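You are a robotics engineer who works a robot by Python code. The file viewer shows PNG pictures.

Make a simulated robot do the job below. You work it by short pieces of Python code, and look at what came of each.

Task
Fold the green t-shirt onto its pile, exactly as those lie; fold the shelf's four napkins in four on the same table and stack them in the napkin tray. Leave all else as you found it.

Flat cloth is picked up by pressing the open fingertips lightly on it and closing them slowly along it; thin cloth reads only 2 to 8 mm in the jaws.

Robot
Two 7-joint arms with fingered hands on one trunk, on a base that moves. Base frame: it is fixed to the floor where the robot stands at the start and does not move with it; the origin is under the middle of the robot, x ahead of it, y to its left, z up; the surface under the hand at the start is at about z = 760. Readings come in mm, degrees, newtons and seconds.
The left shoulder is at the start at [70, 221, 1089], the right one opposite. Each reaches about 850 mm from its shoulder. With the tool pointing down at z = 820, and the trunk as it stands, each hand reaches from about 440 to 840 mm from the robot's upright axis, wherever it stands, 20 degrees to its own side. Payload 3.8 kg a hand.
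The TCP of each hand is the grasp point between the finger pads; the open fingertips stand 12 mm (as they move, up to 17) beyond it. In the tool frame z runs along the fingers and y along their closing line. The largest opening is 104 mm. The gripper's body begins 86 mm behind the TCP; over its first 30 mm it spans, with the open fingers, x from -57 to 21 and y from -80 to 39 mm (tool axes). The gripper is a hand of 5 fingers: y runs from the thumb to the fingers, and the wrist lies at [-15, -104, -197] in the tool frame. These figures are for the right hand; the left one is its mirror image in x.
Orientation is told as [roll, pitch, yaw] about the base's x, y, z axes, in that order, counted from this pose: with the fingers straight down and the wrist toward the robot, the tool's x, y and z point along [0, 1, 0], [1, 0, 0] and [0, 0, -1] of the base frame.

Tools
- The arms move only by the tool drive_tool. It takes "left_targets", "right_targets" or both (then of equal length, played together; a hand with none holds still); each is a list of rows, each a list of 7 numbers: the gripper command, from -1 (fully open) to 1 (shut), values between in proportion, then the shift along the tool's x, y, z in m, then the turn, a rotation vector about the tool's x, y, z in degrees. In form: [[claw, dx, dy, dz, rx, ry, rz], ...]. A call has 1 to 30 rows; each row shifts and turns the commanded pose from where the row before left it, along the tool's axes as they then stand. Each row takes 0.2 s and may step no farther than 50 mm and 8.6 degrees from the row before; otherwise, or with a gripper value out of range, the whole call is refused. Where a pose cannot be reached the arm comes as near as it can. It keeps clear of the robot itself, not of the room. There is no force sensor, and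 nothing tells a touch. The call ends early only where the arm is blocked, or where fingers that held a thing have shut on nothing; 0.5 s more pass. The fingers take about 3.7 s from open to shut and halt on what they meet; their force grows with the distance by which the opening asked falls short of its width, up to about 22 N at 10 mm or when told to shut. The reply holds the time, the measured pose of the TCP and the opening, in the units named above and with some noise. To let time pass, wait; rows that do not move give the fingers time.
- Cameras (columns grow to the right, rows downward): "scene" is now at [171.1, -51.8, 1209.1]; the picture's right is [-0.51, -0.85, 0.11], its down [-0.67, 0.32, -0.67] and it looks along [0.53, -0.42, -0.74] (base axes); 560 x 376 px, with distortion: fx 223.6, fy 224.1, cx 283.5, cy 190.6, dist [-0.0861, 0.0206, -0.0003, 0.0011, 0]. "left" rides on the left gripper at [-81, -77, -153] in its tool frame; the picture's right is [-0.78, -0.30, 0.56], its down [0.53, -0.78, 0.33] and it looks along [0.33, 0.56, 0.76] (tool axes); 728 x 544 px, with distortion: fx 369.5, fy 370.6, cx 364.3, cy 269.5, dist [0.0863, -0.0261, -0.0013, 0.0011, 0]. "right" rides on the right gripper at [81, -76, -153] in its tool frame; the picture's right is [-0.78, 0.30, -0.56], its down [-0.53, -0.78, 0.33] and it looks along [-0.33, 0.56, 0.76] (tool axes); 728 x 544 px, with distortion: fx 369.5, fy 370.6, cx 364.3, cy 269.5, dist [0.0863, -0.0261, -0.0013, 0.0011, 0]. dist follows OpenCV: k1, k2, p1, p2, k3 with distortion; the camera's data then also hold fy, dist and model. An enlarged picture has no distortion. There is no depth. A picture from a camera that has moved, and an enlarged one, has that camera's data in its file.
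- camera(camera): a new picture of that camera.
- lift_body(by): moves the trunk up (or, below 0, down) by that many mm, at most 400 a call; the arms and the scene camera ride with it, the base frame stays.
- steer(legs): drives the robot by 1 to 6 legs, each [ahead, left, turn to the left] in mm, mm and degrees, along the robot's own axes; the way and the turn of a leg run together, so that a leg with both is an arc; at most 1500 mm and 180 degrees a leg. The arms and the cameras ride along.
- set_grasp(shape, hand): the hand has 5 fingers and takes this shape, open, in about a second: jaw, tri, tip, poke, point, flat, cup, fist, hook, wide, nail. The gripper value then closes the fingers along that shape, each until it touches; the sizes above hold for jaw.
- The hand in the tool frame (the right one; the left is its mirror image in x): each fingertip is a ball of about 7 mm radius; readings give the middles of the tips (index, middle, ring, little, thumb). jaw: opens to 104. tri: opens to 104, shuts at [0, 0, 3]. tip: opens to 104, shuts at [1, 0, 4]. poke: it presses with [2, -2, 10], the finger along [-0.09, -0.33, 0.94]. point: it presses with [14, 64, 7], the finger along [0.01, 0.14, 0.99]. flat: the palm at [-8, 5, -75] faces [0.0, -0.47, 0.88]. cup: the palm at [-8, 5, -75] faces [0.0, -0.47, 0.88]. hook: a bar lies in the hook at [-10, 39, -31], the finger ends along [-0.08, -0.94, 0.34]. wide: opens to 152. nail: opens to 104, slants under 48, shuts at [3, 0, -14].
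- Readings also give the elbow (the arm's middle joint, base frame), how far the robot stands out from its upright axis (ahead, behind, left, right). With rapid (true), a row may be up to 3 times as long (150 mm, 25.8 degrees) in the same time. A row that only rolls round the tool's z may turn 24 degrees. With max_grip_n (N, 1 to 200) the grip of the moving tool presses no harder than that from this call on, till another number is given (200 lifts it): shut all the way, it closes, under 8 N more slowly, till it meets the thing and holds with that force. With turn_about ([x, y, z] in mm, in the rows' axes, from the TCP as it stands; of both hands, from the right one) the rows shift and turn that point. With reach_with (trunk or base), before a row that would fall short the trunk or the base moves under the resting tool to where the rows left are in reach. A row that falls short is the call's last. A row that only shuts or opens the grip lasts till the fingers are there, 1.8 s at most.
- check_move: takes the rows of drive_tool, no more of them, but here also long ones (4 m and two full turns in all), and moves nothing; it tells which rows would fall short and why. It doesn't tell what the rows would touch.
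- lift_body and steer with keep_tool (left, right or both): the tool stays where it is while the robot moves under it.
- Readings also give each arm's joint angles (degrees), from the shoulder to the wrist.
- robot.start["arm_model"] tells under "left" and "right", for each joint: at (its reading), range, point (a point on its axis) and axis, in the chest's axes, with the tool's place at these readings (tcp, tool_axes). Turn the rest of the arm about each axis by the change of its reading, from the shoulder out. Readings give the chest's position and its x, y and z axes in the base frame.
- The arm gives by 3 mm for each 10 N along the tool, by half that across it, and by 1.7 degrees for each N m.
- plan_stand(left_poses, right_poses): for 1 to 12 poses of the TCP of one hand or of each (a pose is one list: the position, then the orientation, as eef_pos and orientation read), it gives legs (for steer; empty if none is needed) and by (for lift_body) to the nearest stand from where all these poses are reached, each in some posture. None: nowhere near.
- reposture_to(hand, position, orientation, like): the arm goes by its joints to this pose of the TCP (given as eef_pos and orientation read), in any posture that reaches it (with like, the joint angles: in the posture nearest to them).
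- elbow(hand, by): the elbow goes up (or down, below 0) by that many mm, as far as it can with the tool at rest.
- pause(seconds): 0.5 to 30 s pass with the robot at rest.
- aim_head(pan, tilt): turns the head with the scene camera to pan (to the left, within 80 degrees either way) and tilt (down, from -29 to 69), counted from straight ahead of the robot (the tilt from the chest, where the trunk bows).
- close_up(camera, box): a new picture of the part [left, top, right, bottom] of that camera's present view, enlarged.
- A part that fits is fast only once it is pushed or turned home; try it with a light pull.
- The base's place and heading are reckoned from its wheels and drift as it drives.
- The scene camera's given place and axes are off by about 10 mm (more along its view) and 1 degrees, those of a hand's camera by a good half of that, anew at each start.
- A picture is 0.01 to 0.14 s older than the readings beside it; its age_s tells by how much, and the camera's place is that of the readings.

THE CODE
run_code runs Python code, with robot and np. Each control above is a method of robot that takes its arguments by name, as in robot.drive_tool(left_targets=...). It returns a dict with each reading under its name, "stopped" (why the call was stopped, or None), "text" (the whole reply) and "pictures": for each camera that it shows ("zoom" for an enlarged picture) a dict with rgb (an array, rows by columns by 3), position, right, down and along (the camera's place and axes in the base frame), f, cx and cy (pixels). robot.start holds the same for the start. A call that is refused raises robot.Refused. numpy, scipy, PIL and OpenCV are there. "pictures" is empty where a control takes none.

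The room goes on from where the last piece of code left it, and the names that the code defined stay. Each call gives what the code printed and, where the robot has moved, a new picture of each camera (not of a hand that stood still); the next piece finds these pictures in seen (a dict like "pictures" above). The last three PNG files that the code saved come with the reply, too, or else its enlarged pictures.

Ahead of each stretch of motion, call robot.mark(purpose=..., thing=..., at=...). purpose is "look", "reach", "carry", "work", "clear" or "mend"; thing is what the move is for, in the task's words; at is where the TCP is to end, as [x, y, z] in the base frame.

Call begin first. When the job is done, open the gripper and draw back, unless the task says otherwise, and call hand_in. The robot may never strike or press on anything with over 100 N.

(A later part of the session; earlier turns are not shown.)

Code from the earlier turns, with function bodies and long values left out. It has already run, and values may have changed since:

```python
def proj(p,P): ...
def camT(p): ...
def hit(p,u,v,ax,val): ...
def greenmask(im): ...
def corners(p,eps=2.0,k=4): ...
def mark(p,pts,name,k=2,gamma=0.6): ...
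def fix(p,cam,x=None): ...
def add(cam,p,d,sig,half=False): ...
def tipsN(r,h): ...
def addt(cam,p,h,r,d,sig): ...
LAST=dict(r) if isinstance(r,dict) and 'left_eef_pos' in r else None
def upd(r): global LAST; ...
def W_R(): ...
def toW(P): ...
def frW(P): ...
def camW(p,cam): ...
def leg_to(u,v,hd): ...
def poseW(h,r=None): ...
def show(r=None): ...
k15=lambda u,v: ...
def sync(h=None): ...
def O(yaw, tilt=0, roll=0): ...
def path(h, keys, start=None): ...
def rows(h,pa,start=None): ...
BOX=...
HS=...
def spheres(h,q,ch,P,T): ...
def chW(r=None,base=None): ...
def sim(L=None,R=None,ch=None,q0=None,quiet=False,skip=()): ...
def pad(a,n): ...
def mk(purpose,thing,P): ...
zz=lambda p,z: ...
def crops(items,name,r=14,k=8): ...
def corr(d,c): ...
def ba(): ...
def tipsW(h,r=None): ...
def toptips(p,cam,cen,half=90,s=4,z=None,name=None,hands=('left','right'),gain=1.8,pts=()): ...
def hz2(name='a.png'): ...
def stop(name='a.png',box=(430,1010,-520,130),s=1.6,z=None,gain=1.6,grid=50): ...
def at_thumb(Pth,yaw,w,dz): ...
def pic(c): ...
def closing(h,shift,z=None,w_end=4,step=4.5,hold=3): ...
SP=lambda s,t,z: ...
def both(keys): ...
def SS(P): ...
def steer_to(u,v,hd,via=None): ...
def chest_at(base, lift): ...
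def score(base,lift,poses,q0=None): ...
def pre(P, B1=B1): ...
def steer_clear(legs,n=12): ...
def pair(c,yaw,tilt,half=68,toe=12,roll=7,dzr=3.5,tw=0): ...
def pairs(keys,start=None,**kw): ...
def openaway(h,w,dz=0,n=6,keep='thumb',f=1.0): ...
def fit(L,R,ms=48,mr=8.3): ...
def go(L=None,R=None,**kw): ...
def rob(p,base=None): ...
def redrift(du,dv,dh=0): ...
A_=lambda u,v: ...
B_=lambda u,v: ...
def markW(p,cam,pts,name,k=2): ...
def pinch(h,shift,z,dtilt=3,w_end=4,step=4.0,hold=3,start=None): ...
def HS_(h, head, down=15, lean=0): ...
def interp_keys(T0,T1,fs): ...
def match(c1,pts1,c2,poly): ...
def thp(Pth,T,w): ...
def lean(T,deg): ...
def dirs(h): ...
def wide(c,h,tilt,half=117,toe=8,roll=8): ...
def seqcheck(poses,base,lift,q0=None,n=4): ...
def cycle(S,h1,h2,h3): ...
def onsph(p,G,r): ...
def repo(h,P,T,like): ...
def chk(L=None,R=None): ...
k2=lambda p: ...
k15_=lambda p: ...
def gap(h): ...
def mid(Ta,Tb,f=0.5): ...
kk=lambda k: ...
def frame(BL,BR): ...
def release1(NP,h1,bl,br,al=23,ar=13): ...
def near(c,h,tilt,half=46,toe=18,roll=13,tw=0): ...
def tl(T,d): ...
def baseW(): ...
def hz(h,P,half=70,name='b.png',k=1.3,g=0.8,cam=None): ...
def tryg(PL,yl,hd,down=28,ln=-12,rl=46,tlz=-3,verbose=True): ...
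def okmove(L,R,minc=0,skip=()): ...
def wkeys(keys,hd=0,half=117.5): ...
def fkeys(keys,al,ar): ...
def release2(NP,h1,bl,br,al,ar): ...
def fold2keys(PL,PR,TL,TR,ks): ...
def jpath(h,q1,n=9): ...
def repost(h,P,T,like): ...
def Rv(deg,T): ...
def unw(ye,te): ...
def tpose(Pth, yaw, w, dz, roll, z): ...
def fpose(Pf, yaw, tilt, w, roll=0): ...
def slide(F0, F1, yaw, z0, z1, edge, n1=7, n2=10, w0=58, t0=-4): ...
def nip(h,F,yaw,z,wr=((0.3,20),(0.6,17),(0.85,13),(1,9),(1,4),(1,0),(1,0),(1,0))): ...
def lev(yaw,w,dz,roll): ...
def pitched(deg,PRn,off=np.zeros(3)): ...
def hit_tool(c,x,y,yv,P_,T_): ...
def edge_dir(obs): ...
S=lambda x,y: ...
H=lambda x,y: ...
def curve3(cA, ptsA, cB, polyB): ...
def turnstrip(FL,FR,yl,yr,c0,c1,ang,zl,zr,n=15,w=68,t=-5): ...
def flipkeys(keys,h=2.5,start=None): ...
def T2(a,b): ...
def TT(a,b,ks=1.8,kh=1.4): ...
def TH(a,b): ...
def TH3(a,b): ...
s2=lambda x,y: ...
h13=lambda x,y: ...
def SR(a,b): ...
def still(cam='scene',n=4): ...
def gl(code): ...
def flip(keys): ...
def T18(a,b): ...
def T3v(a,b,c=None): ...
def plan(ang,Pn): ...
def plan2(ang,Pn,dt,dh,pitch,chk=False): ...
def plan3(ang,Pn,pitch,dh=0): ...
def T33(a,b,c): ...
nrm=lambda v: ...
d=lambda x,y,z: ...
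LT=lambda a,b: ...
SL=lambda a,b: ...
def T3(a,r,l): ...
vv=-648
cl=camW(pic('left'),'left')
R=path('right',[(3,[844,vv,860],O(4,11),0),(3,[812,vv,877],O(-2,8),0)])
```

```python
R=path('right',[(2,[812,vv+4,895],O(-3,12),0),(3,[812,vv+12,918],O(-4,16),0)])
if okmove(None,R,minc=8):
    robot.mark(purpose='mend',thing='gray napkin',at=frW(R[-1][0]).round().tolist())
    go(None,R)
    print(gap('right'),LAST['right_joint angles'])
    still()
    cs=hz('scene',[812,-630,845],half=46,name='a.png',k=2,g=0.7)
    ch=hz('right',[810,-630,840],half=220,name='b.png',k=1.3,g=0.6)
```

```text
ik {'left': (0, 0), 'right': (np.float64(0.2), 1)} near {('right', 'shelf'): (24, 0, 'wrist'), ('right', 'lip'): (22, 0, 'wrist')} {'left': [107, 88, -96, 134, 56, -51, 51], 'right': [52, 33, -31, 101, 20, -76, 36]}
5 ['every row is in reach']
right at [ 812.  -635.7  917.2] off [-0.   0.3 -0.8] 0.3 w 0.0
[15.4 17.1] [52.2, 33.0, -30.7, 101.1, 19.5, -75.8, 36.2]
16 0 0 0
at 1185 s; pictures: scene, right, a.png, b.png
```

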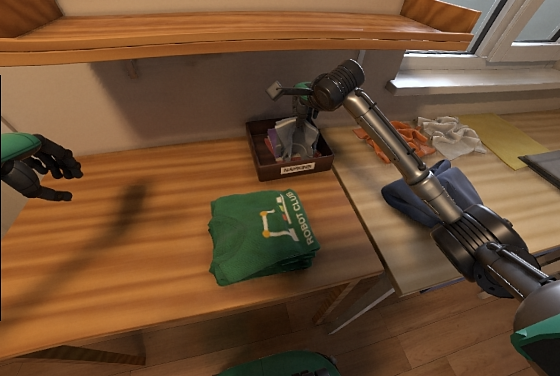

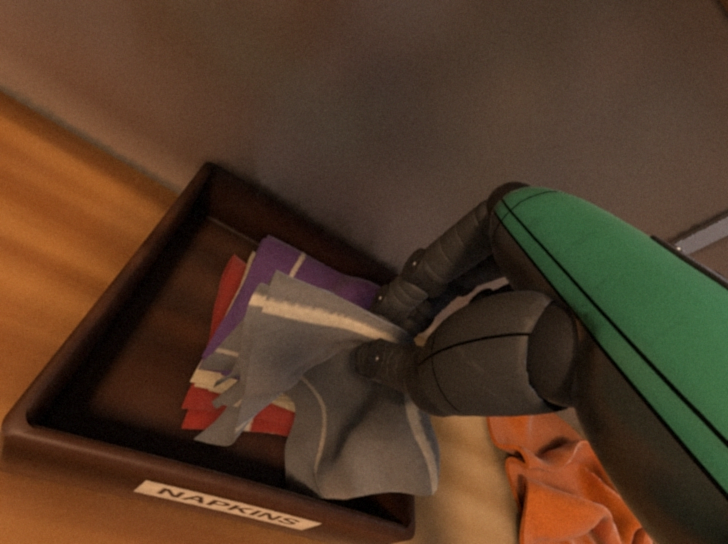

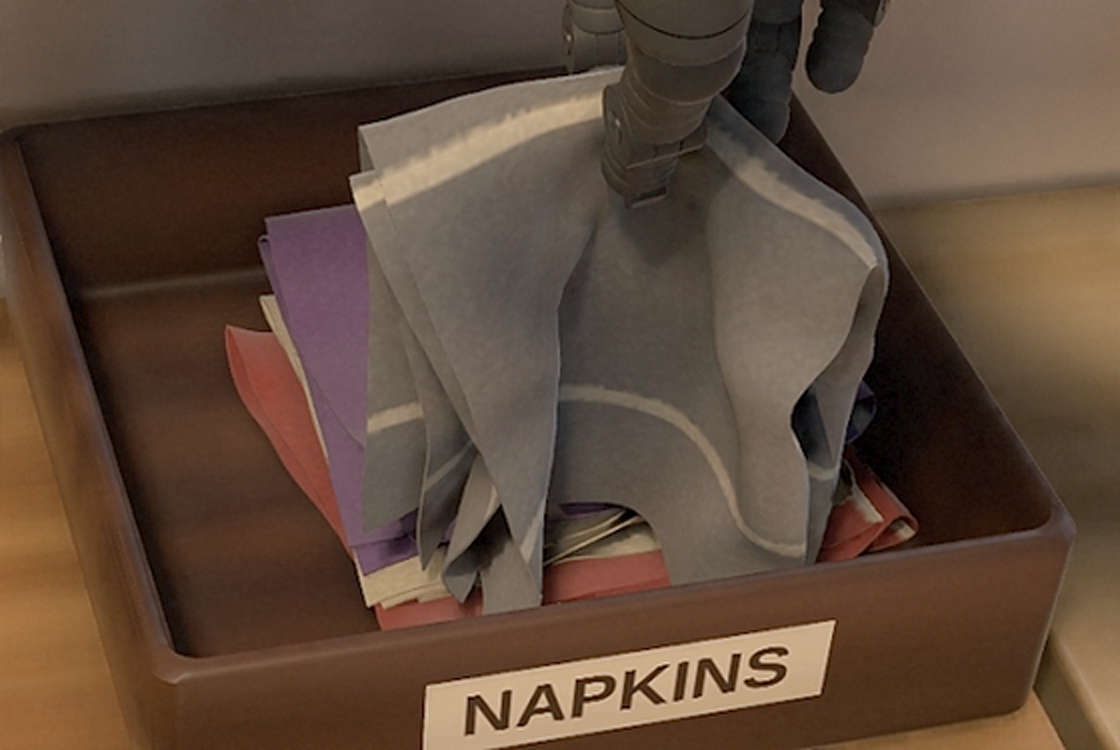

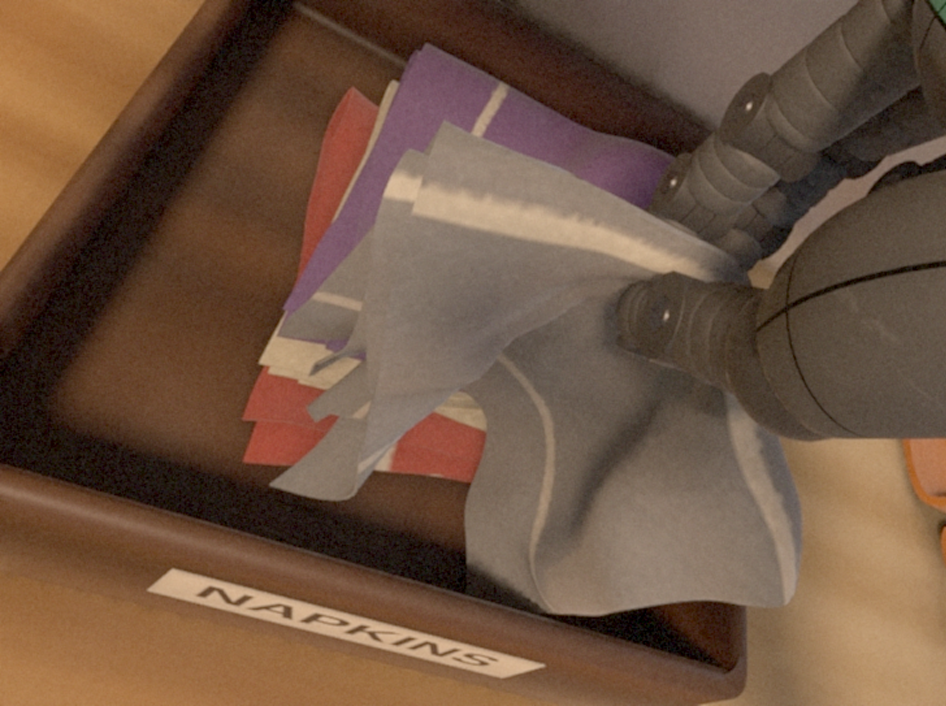

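```python
poly=[(500,358),(520,375),(535,395),(546,420),(550,450),(548,480),(543,510),(535,545),(535,575),(550,610)]
for X,e in curve3(cs,[s2(*p) for p in [(562,395),(600,393),(640,398),(680,415),(705,445),(725,490),(745,535),(775,550),(802,548)]],ch,[h13(*p) for p in poly]): print(X,e)
print('L ridge stripe',SR((530,555),(362,468)))
print('L stripe end',SR((492,492),(362,408)))
print('ply4 stripe end',SR((370,423),(315,297)))
print('ply4 corner',SR((362,533),(279,335)))
print('ply3 corner',SR((424,572),(310,375)))
print('ply2 corner',SR((440,578),(307,410)))
print('fold L',SR((358,127),(445,122)),SR((350,178),(408,150)))
print('fold R stripe',SR((875,265),(790,598)))
print(poseW('right')[0])
```

```text
[832.0, -639.0, 828.0] 3.3
[834.0, -646.0, 824.0] 0.0
[829.0, -655.0, 824.0] 0.0
[823.0, -663.0, 823.0] 0.0
[823.0, -671.0, 813.0] 0.0
[844.0, -688.0, 778.0] 0.0
[867.0, -707.0, 741.0] 0.1
[783.0, -676.0, 811.0] 0.1
[775.0, -678.0, 818.0] 0.6
L ridge stripe (array([ 797.7, -619.1,  807.6]), [0.4, 0.4])
L stripe end (array([ 807.2, -610.9,  820.3]), [1.0, 1.0])
ply4 stripe end (array([ 825.8, -586. ,  830.4]), [0.6, 0.6])
ply4 corner (array([ 831.9, -586.9,  791.4]), [0.2, 0.2])
ply3 corner (array([ 830.8, -602.9,  776.8]), [0.3, 0.3])
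ply2 corner (array([ 815.6, -603.1,  787.9]), [0.2, 0.2])
fold L (array([ 834.5, -583.9,  903.9]), [0.2, 0.2]) (array([ 831.2, -581.2,  893.7]), [0.6, 0.6])
fold R stripe (array([ 761.8, -676.8,  907.7]), [1.5, 1.5])
[ 811.96308372 -635.74232029  917.2       ]
at 1185 s; pictures: none, as the robot has not moved
```

```python
R=path('right',[(2,[786,-640,936],O(-2,19),0),(2,[746,-645,951],O(0,16),0),(3,[704,-650,952],O(3,6),0),(3,[728,-650,915],O(5,0),0),(3,[766,-650,874],O(5,-1),0),(2,[792,-650,846],O(5,0),0),(2,[808,-650,832],O(5,1),0)])
if okmove(None,R,minc=5):
    robot.mark(purpose='mend',thing='gray napkin',at=frW(R[-1][0]).round().tolist())
    go(None,R)
    print(gap('right'),LAST['right_joint angles'])
    still()
    cs=hz('scene',[780,-650,820],half=46,name='a.png',k=2,g=0.7)
    ch=hz('right',[770,-640,815],half=300,name='b.png',k=1.3,g=0.6)
```

```text
ik {'left': (0, 0), 'right': (np.float64(0.3), 7)} near {('right', 'shelf'): (14, 3, 'hand3'), ('right', 'lip'): (14, 3, 'hand3')} {'left': [107, 88, -96, 134, 56, -51, 51], 'right': [53, 32, -32, 87, 34, -73, 21]}
17 ['every row is in reach']
right at [ 807.4 -649.9  830.8] off [-0.6  0.1 -1.2] 0.3 w 0.0
[15.4 17.1] [53.2, 32.1, -32.1, 86.6, 33.8, -73.6, 20.4]
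41 6 0 0
at 1190 s; pictures: scene, right, a.png, b.png
```

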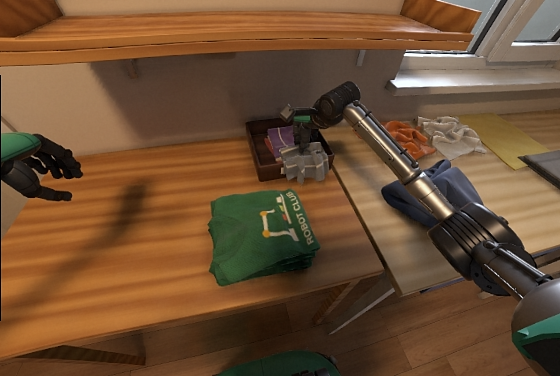

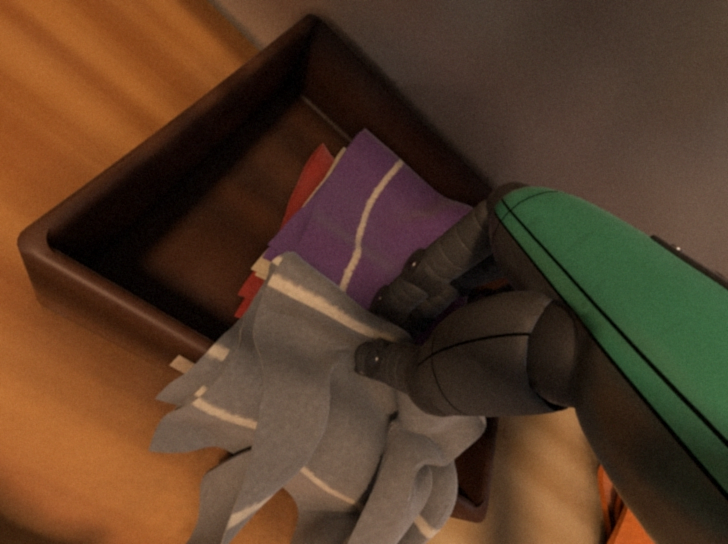

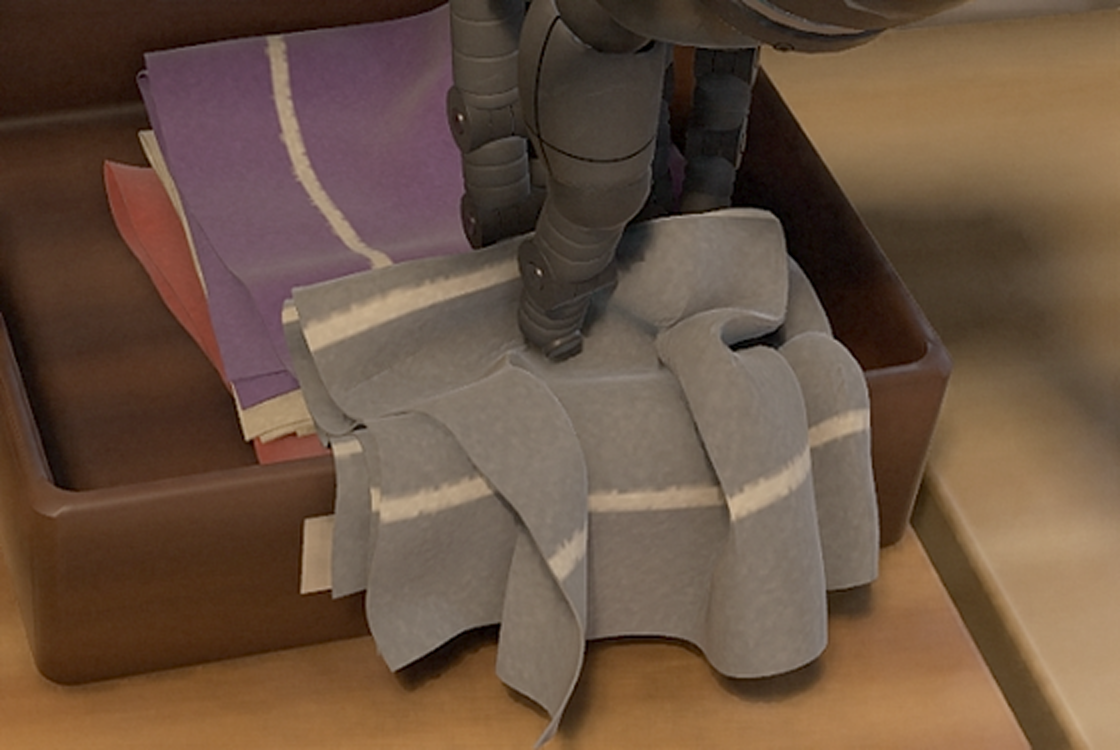

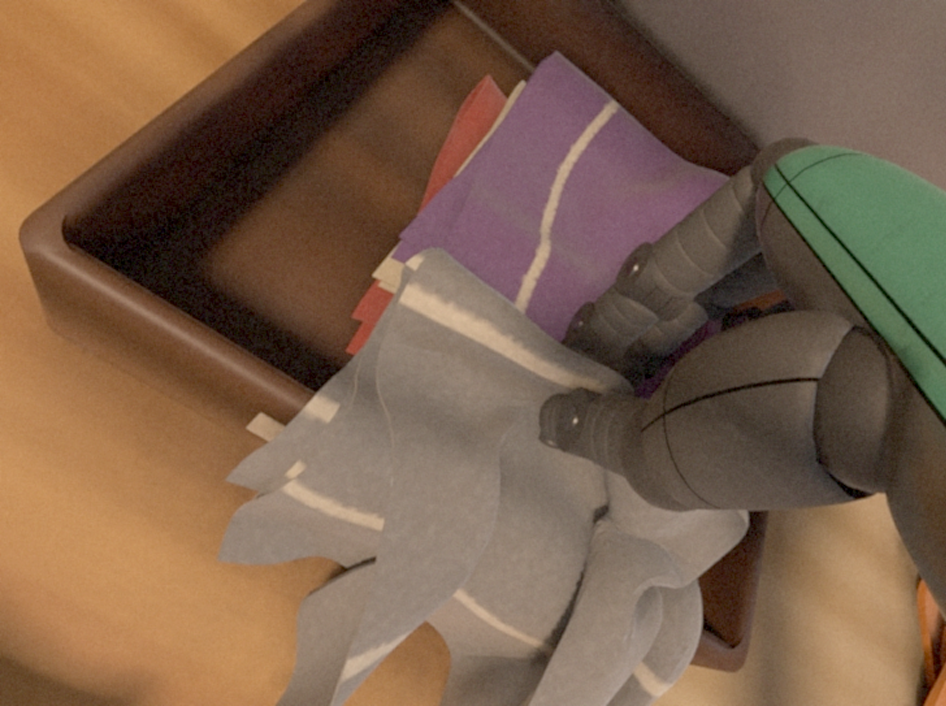

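```python
R=path('right',[(3,[826,-651,838],O(16,4),0),(3,[846,-651,841],O(24,6),0)])
if okmove(None,R,minc=5):
    robot.mark(purpose='carry',thing='gray napkin',at=frW([943,vv,810]).round().tolist())
    go(None,R)
    print(gap('right'),LAST['right_joint angles'])
    still()
    cs=hz('scene',[800,-650,820],half=46,name='a.png',k=2,g=0.7)
    ch=hz('right',[800,-640,815],half=300,name='b.png',k=1.3,g=0.6)
```

```text
ik {'left': (0, 0), 'right': (np.float64(0.0), 5)} near {('right', 'shelf'): (25, 5, 'wrist'), ('right', 'lip'): (24, 5, 'wrist')} {'left': [107, 88, -96, 134, 56, -51, 51], 'right': [58, 31, -31, 74, 50, -64, -8]}
6 ['every row is in reach']
right at [ 846.1 -651.1  840.8] off [ 0.1 -0.1 -0.2] 0.2 w 0.0
[15.2 17.7] [58.1, 30.6, -30.5, 74.0, 49.8, -63.6, -7.7]
0 0 0 0
at 1192 s; pictures: scene, right, a.png, b.png
```

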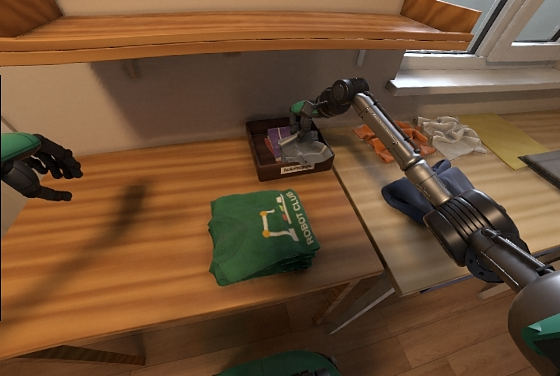

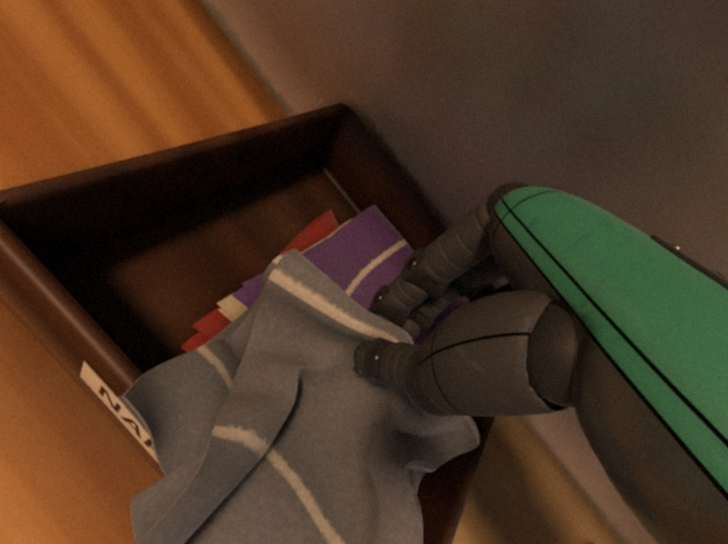

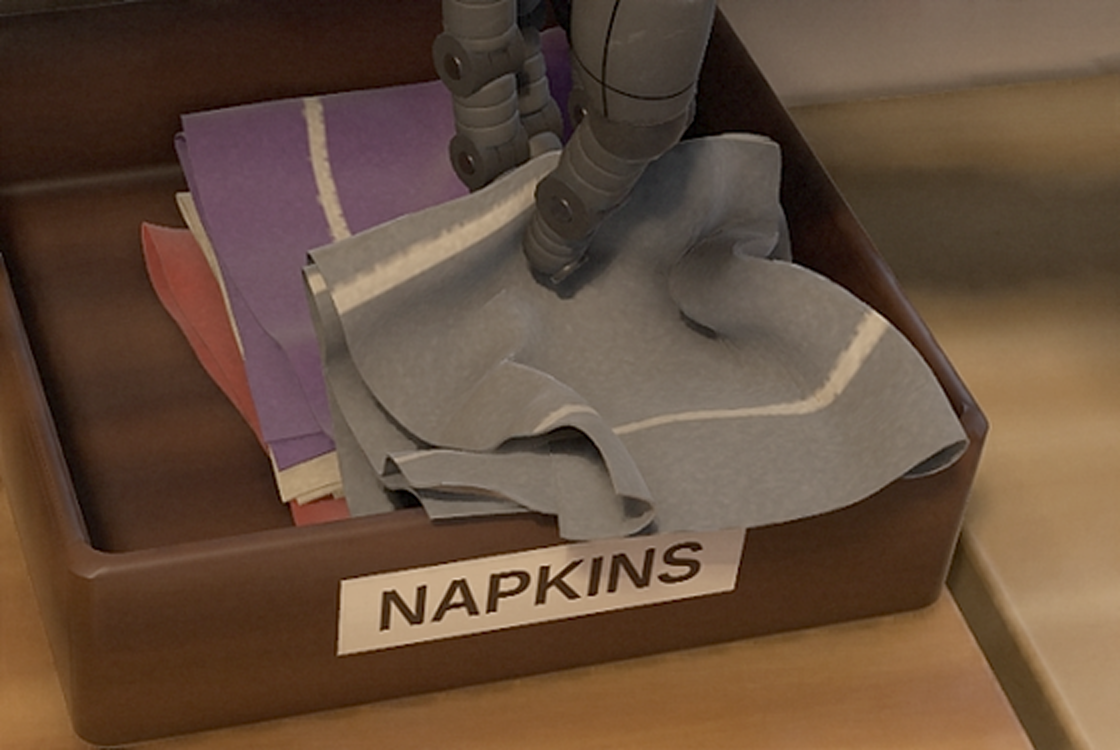

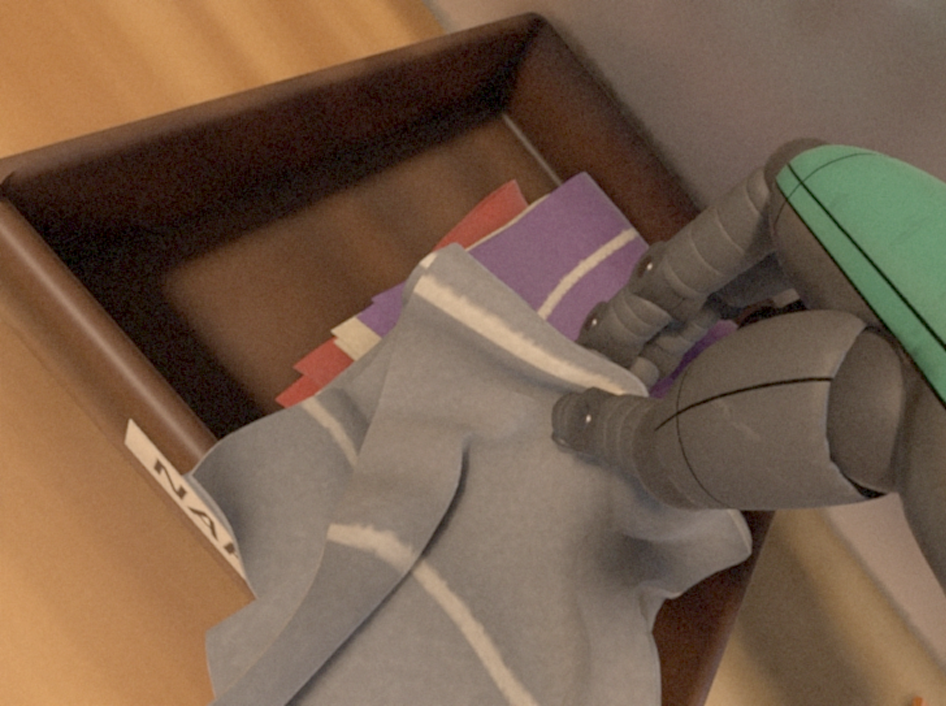

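```python
R=path('right',[(3,[847,-650,842],O(6,6),0),(3,[849,-649,843],O(-14,7),0)])
if okmove(None,R,minc=5):
    go(None,R)
    print(gap('right'),LAST['right_joint angles'])
    still()
    cs=hz('scene',[800,-650,820],half=46,name='a.png',k=2,g=0.7)
    ch=hz('right',[800,-640,815],half=300,name='b.png',k=1.3,g=0.6)
```

```text
ik {'left': (0, 0), 'right': (np.float64(0.0), 5)} near {('right', 'shelf'): (17, 5, 'wrist'), ('right', 'lip'): (16, 5, 'wrist')} {'left': [107, 88, -96, 134, 56, -51, 51], 'right': [57, 25, -34, 81, 15, -75, 40]}
6 ['every row is in reach']
right at [ 848.5 -649.3  842.8] off [-0.5 -0.3 -0.2] 0.3 w 0.0
[15.1 16.6] [57.0, 25.1, -34.4, 80.8, 15.0, -75.2, 40.4]
0 0 0 0
at 1193 s; pictures: scene, right, a.png, b.png
```

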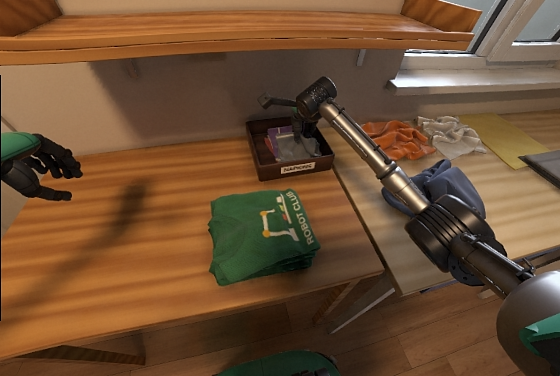

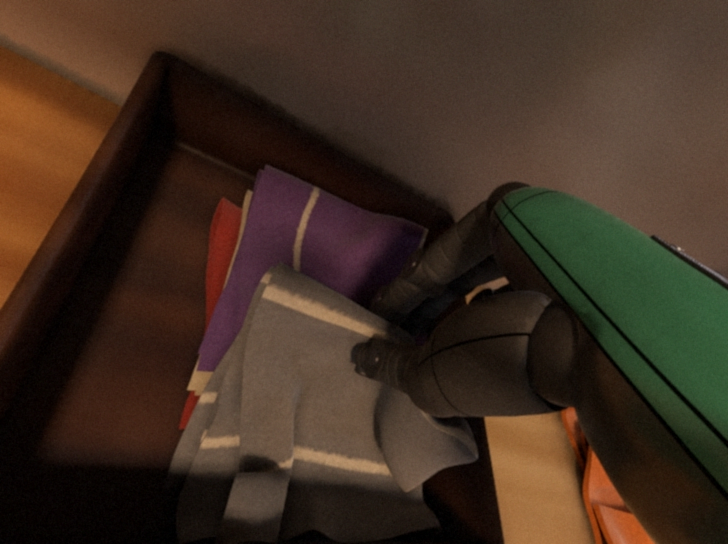

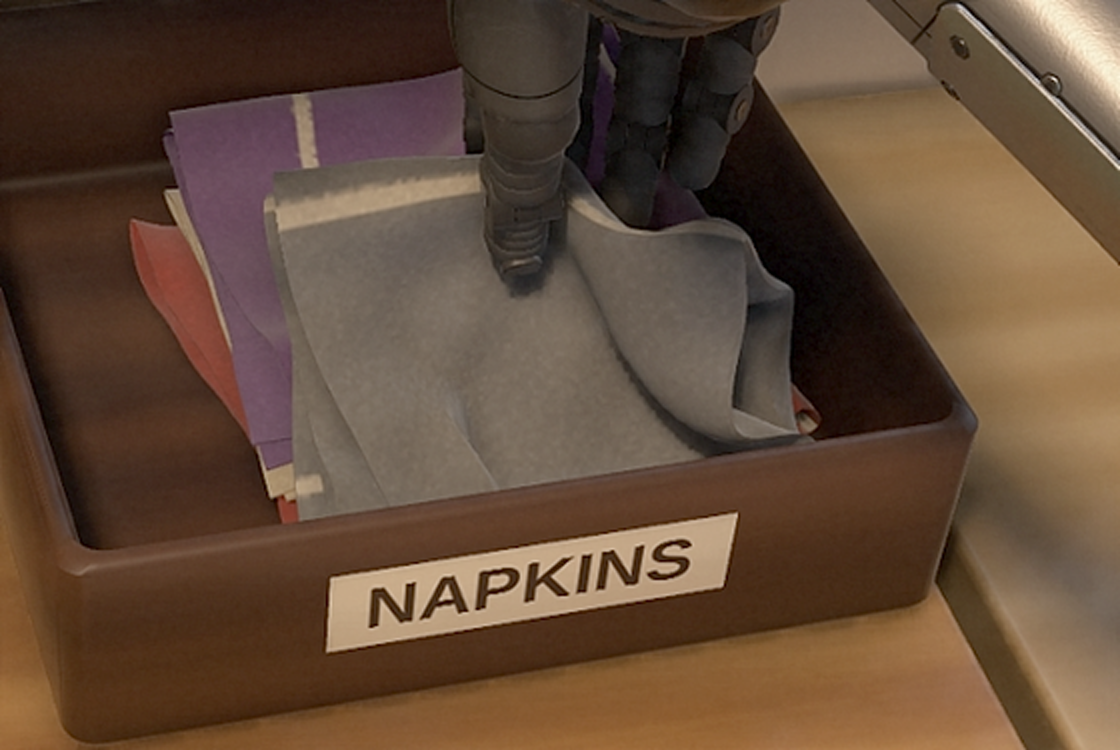

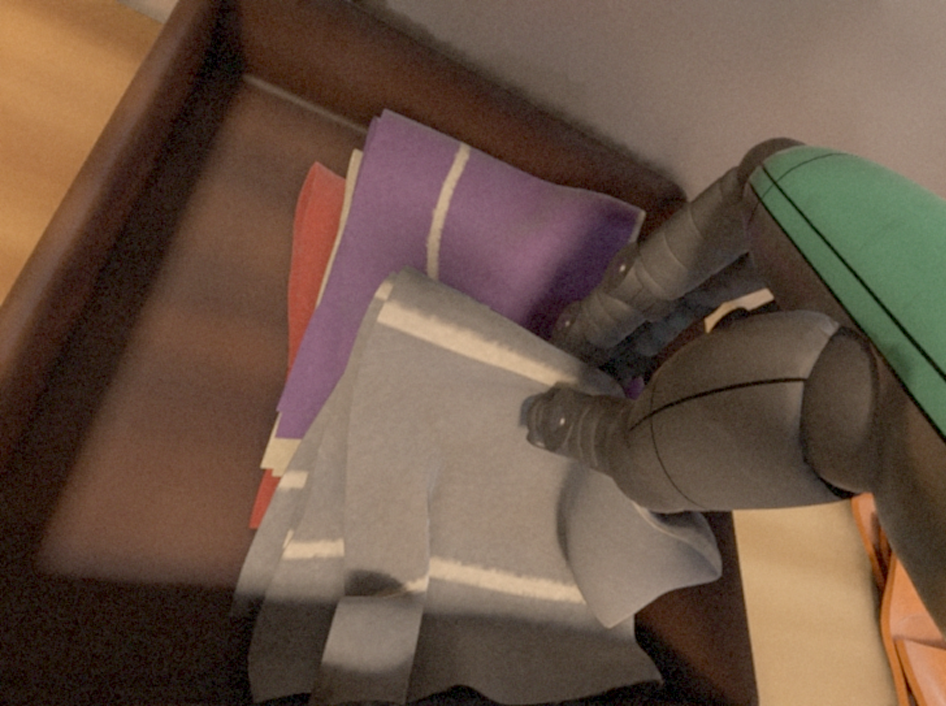

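```python
R=path('right',[(3,[868,-648,840],O(6,9),0),(3,[895,-648,833],O(15,11),0)])
if okmove(None,R,minc=5):
    go(None,R)
    print(gap('right'),LAST['right_joint angles'])
    still()
    cs=hz('scene',[860,-650,800],half=40,name='a.png',k=2,g=0.7)
    ch=hz('right',[840,-640,795],half=260,name='b.png',k=1.3,g=0.6)
```

```text
ik {'left': (0, 0), 'right': (np.float64(0.0), 5)} near {('right', 'shelf'): (20, 0, 'wrist'), ('right', 'lip'): (19, 0, 'wrist')} {'left': [108, 88, -96, 134, 56, -51, 51], 'right': [62, 26, -34, 64, 42, -54, 0]}
6 ['every row is in reach']
right at [ 894.8 -648.5  832.6] off [-0.2 -0.5 -0.4] 0.3 w 0.0
[15.2 17.8] [62.2, 25.4, -33.1, 63.7, 42.1, -54.3, -0.5]
0 0 0 0
at 1195 s; pictures: scene, right, a.png, b.png
```

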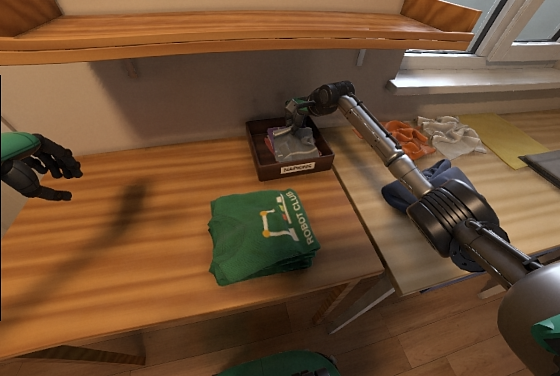

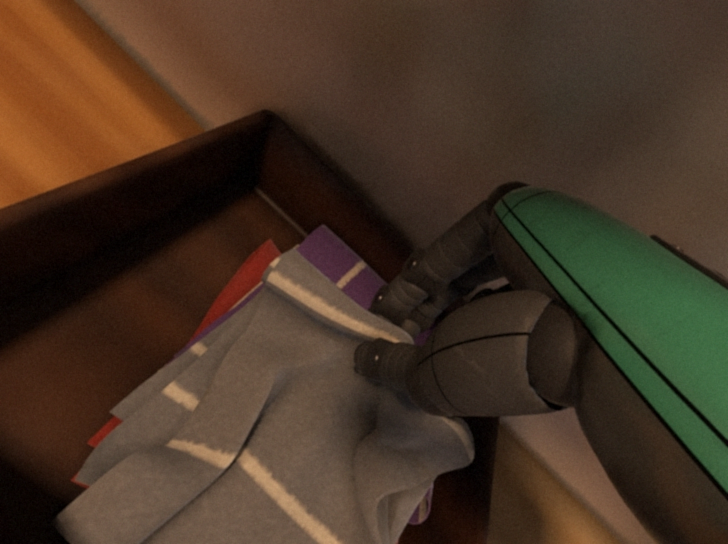

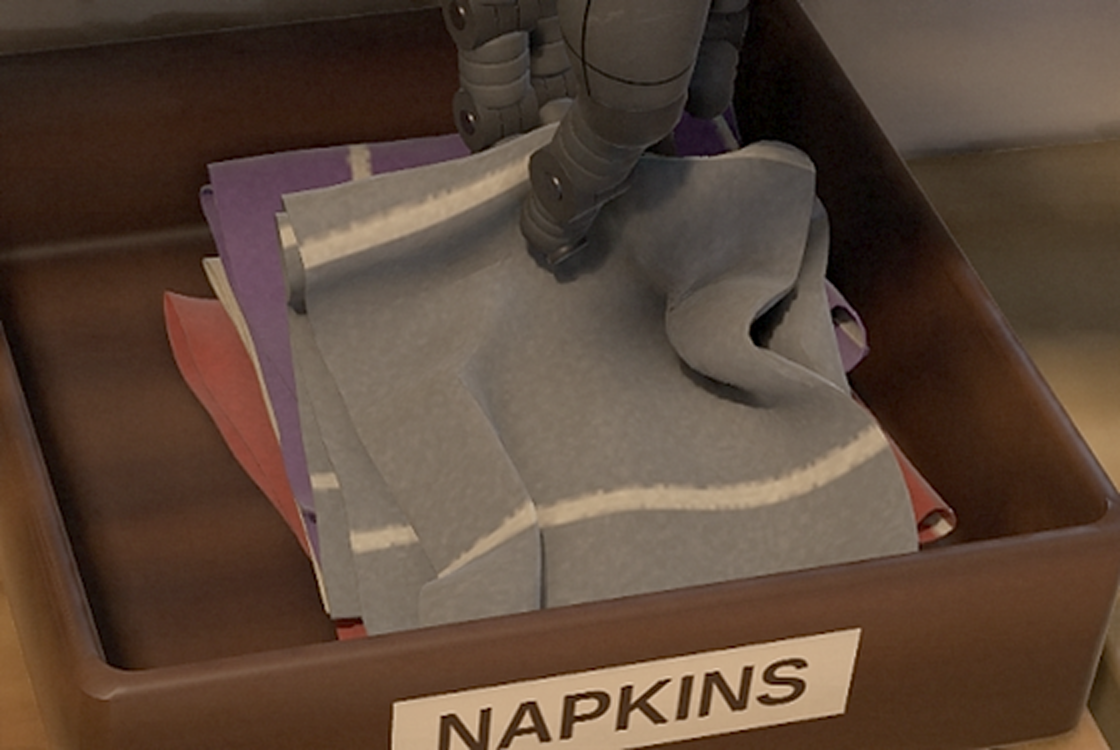

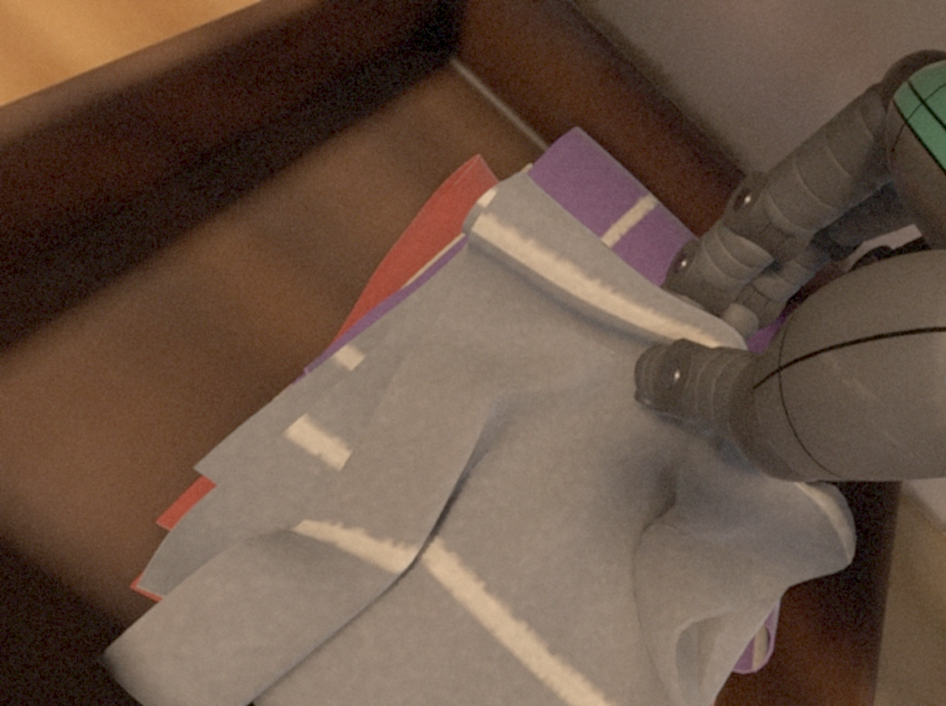

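```python
R=path('right',[(3,[914,-649,819],O(20,11),0),(3,[934,-649,812],O(16,10),0)])
if okmove(None,R,minc=5):
    go(None,R)
    print(gap('right'),LAST['right_joint angles'],tipsW('right').round())
    still()
    cs=hz('scene',[890,-650,795],half=38,name='a.png',k=2,g=0.7)
    ch=hz('right',[875,-640,790],half=290,name='b.png',k=1.3,g=0.6)
```

```text
ik {'left': (0, 0), 'right': (np.float64(0.0), 5)} near {('right', 'wall'): (0, 5, 'hand1')} {'left': [108, 88, -96, 134, 56, -51, 51], 'right': [72, 17, -34, 39, 47, -47, -13]}
6 ['every row is in reach']
NOT RUN
at 1195 s; pictures: scene
```

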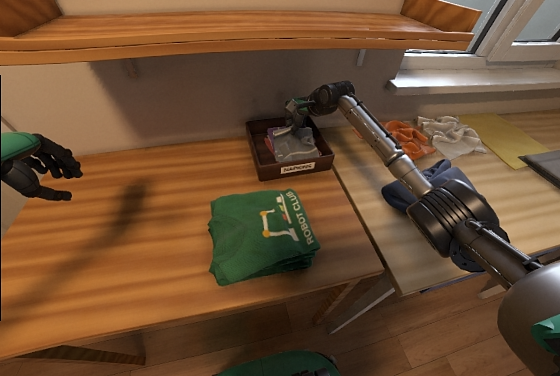

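```python
print(BOX)
P,T=poseW('right')
cs=hz('scene',P+[0,0,50],half=38,name='a.png',k=2,g=0.6)
print(LAST['text'][-900:])
```

```text
{'shelf': ([748, -995, 1097], [1005, -120, 1118]), 'sideL': ([756, -137, 1097], [1005, -119, 1168]), 'sideR': ([755, -1000, 1095], [1005, -965, 1167]), 'wall': ([998, -3000, 0], [1100, 2000, 2500]), 'table': ([447, -2000, 700], [995, 119, 759.5]), 'brk': ([850, -240, 1075], [1005, -205, 1097]), 'pile': ([465, -602, 754], [682, -372, 835]), 'trayF': ([765, -742, 754], [782, -505, 814]), 'trayL': ([765, -518, 754], [998, -500, 814]), 'trayR': ([765, -744, 754], [998, -725, 814]), 'trayB': ([982, -742, 754], [998, -500, 814]), 'lip': ([746, -995, 1097], [758, -120, 1136])}
w
left_fingertips: [[-6.0, 20.4, 3.7], [10.9, 19.8, 3.7], [28.1, 20.5, 1.4], [43.5, 23.0, -11.8], [-0.3, -21.4, 2.8]]
left_joint angles: [107.5, 88.2, -95.7, 134.0, 55.9, -50.9, 51.3]
left_elbow: [268.1, -17.9, 1111.0]
right_eef_pos: [621.9, -919.4, 832.6]
right_orientation: [-0.1, -10.7, -4.5]
right_width: 0.0
right_shape: jaw
right_fingertips: [[3.7, 7.0, 5.0], [-11.7, 5.7, 4.1], [-27.8, -2.8, -1.1], [-43.3, 2.0, -12.7], [0.0, -7.7, 3.7]]
right_joint angles: [62.2, 25.4, -33.1, 63.7, 42.1, -54.3, -0.5]
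right_elbow: [159.0, -875.0, 961.0]
right joints allow a turn about the tool's z of: [90.0, -40.0]
trunk travel left (down, up): [-191.0, 265.0]
robot x, y, heading: [-1.9, -463.9, -20.0]
stands out: [780.0, 380.0, 580.0, 410.0]
chest position: [21.4, -472.7, 1116.6]
chest axes: [[0.9243, -0.3342, -0.1843], [0.34, 0.9404, -0.0001], [0.1733, -0.0625, 0.9829]]
head pan, tilt: [-15.1, 39.9]
at 1195 s; pictures: a.png
```

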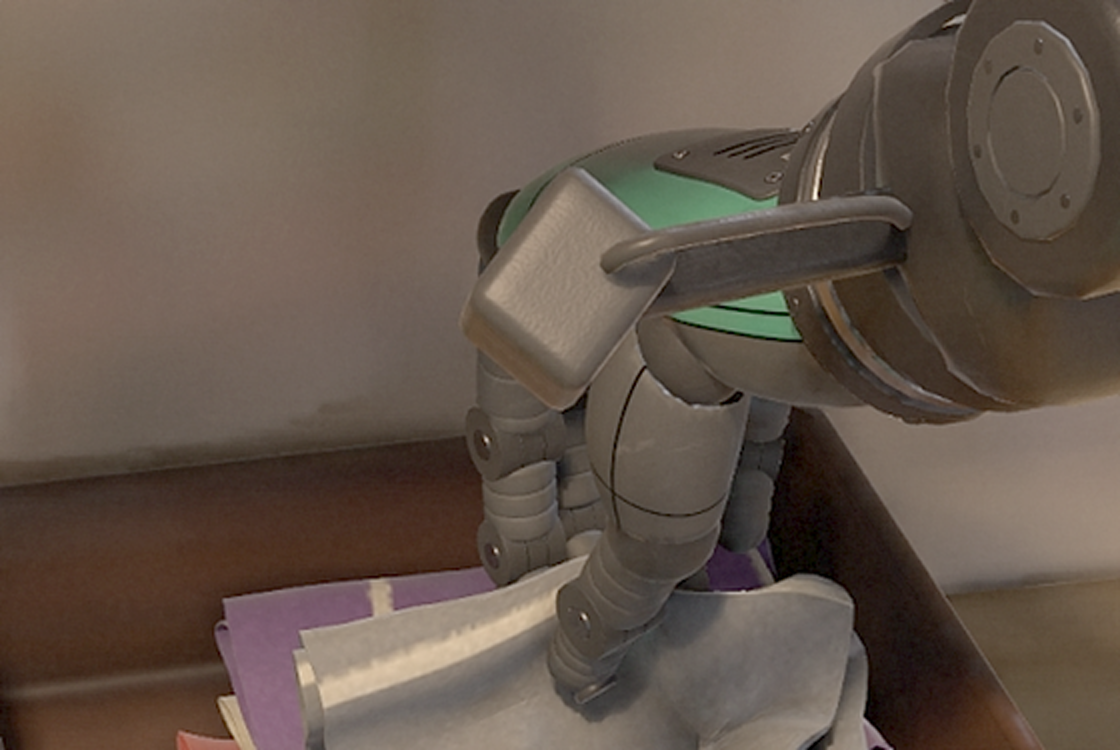

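```python
print(HS)
R=path('right',[(3,[914,-649,819],O(20,11),0),(3,[934,-649,812],O(16,10),0)])
if okmove(None,R,minc=-5):
    go(None,R)
    print(gap('right'),LAST['right_joint angles'],tipsW('right').round())
    still()
    cs=hz('scene',[890,-650,795],half=38,name='a.png',k=2,g=0.7)
    ch=hz('right',[875,-640,790],half=290,name='b.png',k=1.3,g=0.6)
```

```text
[([0, 45, -60], 22), ([-35, 45, -60], 22), ([0, 30, -100], 28), ([-35, 30, -100], 28), ([0, -45, -50], 16), ([0, -45, -85], 24), ([-15, -15, -115], 36), ([-15, -50, -135], 42), ([-15, -75, -160], 44), ([81, -76, -153], 14), ([86, -86, -166], 24), ([40, -80, -160], 14)]
ik {'left': (0, 0), 'right': (np.float64(0.0), 5)} near {('right', 'wall'): (0, 5, 'hand1')} {'left': [108, 88, -96, 134, 56, -51, 51], 'right': [72, 17, -34, 39, 47, -47, -13]}
6 ['every row is in reach']
right at [ 933.5 -649.8  811.3] off [-0.5 -0.8 -0.7] 0.2 w 0.0
[15.2 17.8] [71.6, 16.8, -33.6, 39.6, 46.9, -47.1, -13.5] [[ 940. -644.  808.]
 [ 943. -659.  808.]
 [ 938. -677.  812.]
 [ 945. -691.  824.]
 [ 927. -652.  806.]]
0 0 0 0
at 1197 s; pictures: scene, right, a.png, b.png
```

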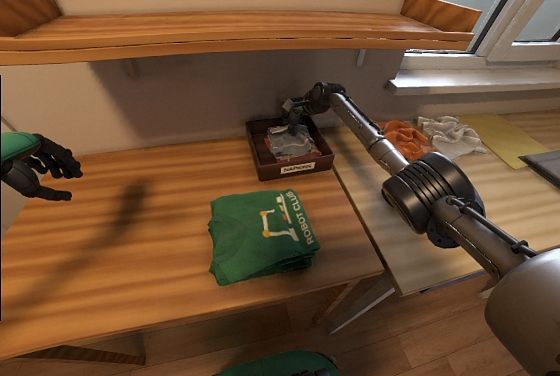

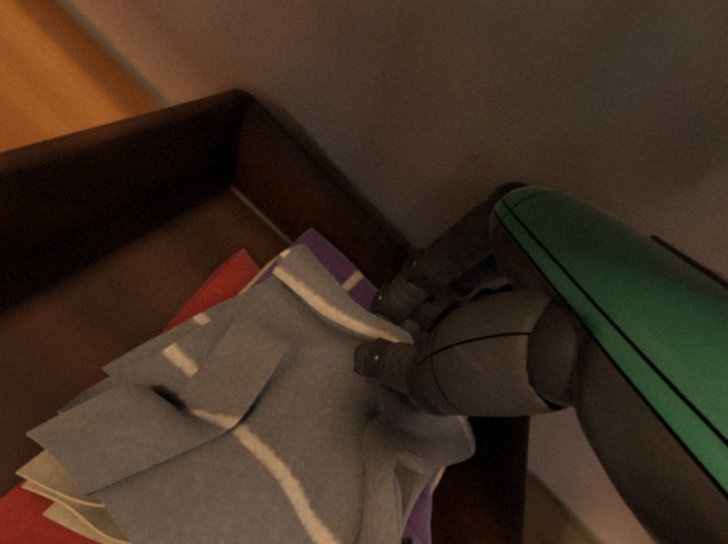

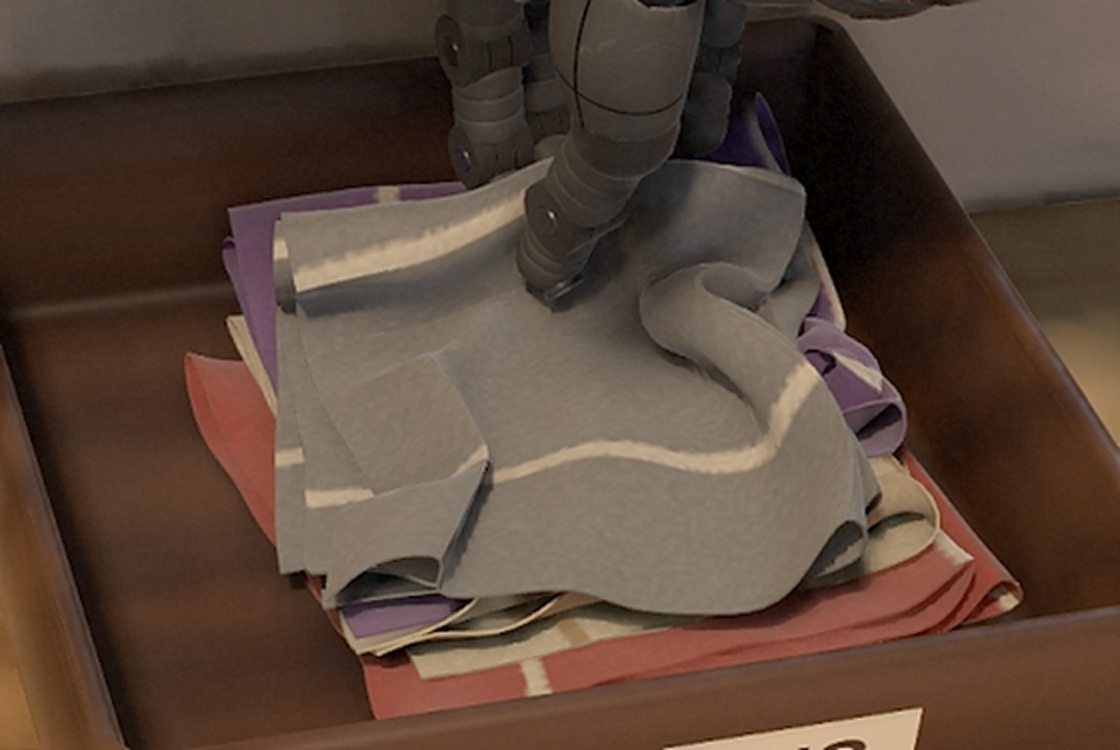

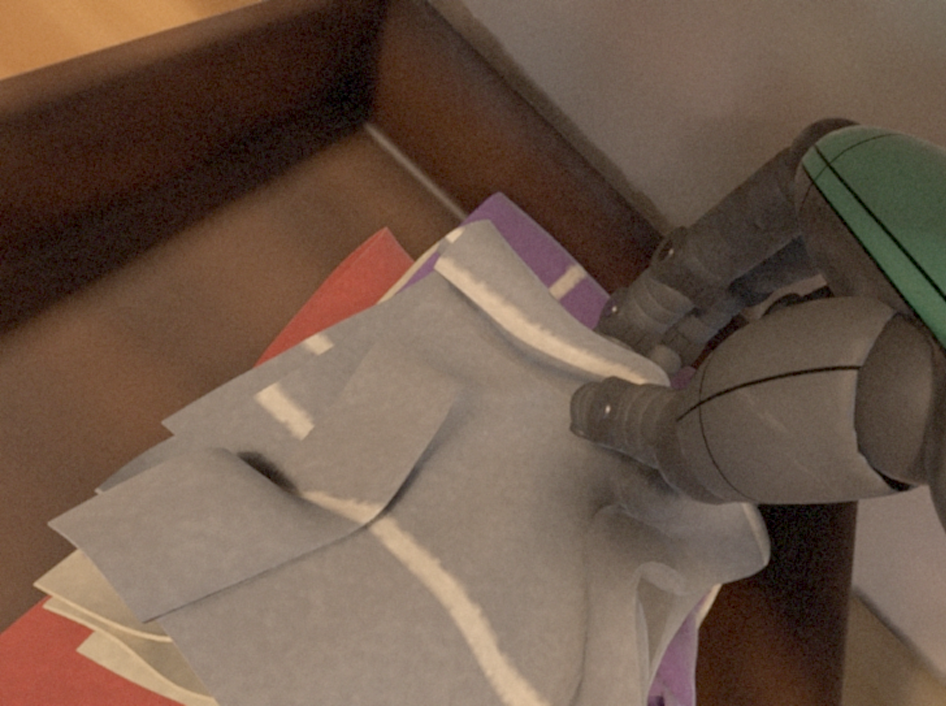

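```python
cs=hz('scene',[900,-705,795],half=22,name='a.png',k=2,g=0.6)
ch=hz('right',[885,-700,790],half=170,name='b.png',k=1.3,g=0.55)
cl=camW(pic('left'),'left');print(proj(cl,[[900,-600,790],[850,-600,780]]))
for a in [(870,560),(900,640)]: print(hit(cs,*s2(*a),2,780))
```

```text
[[724.71419385 -15.74493706]
 [778.5919031   -2.96923511]]
[ 877. -739.  780.]
[ 861. -737.  780.]
at 1197 s; pictures: a.png, b.png
```

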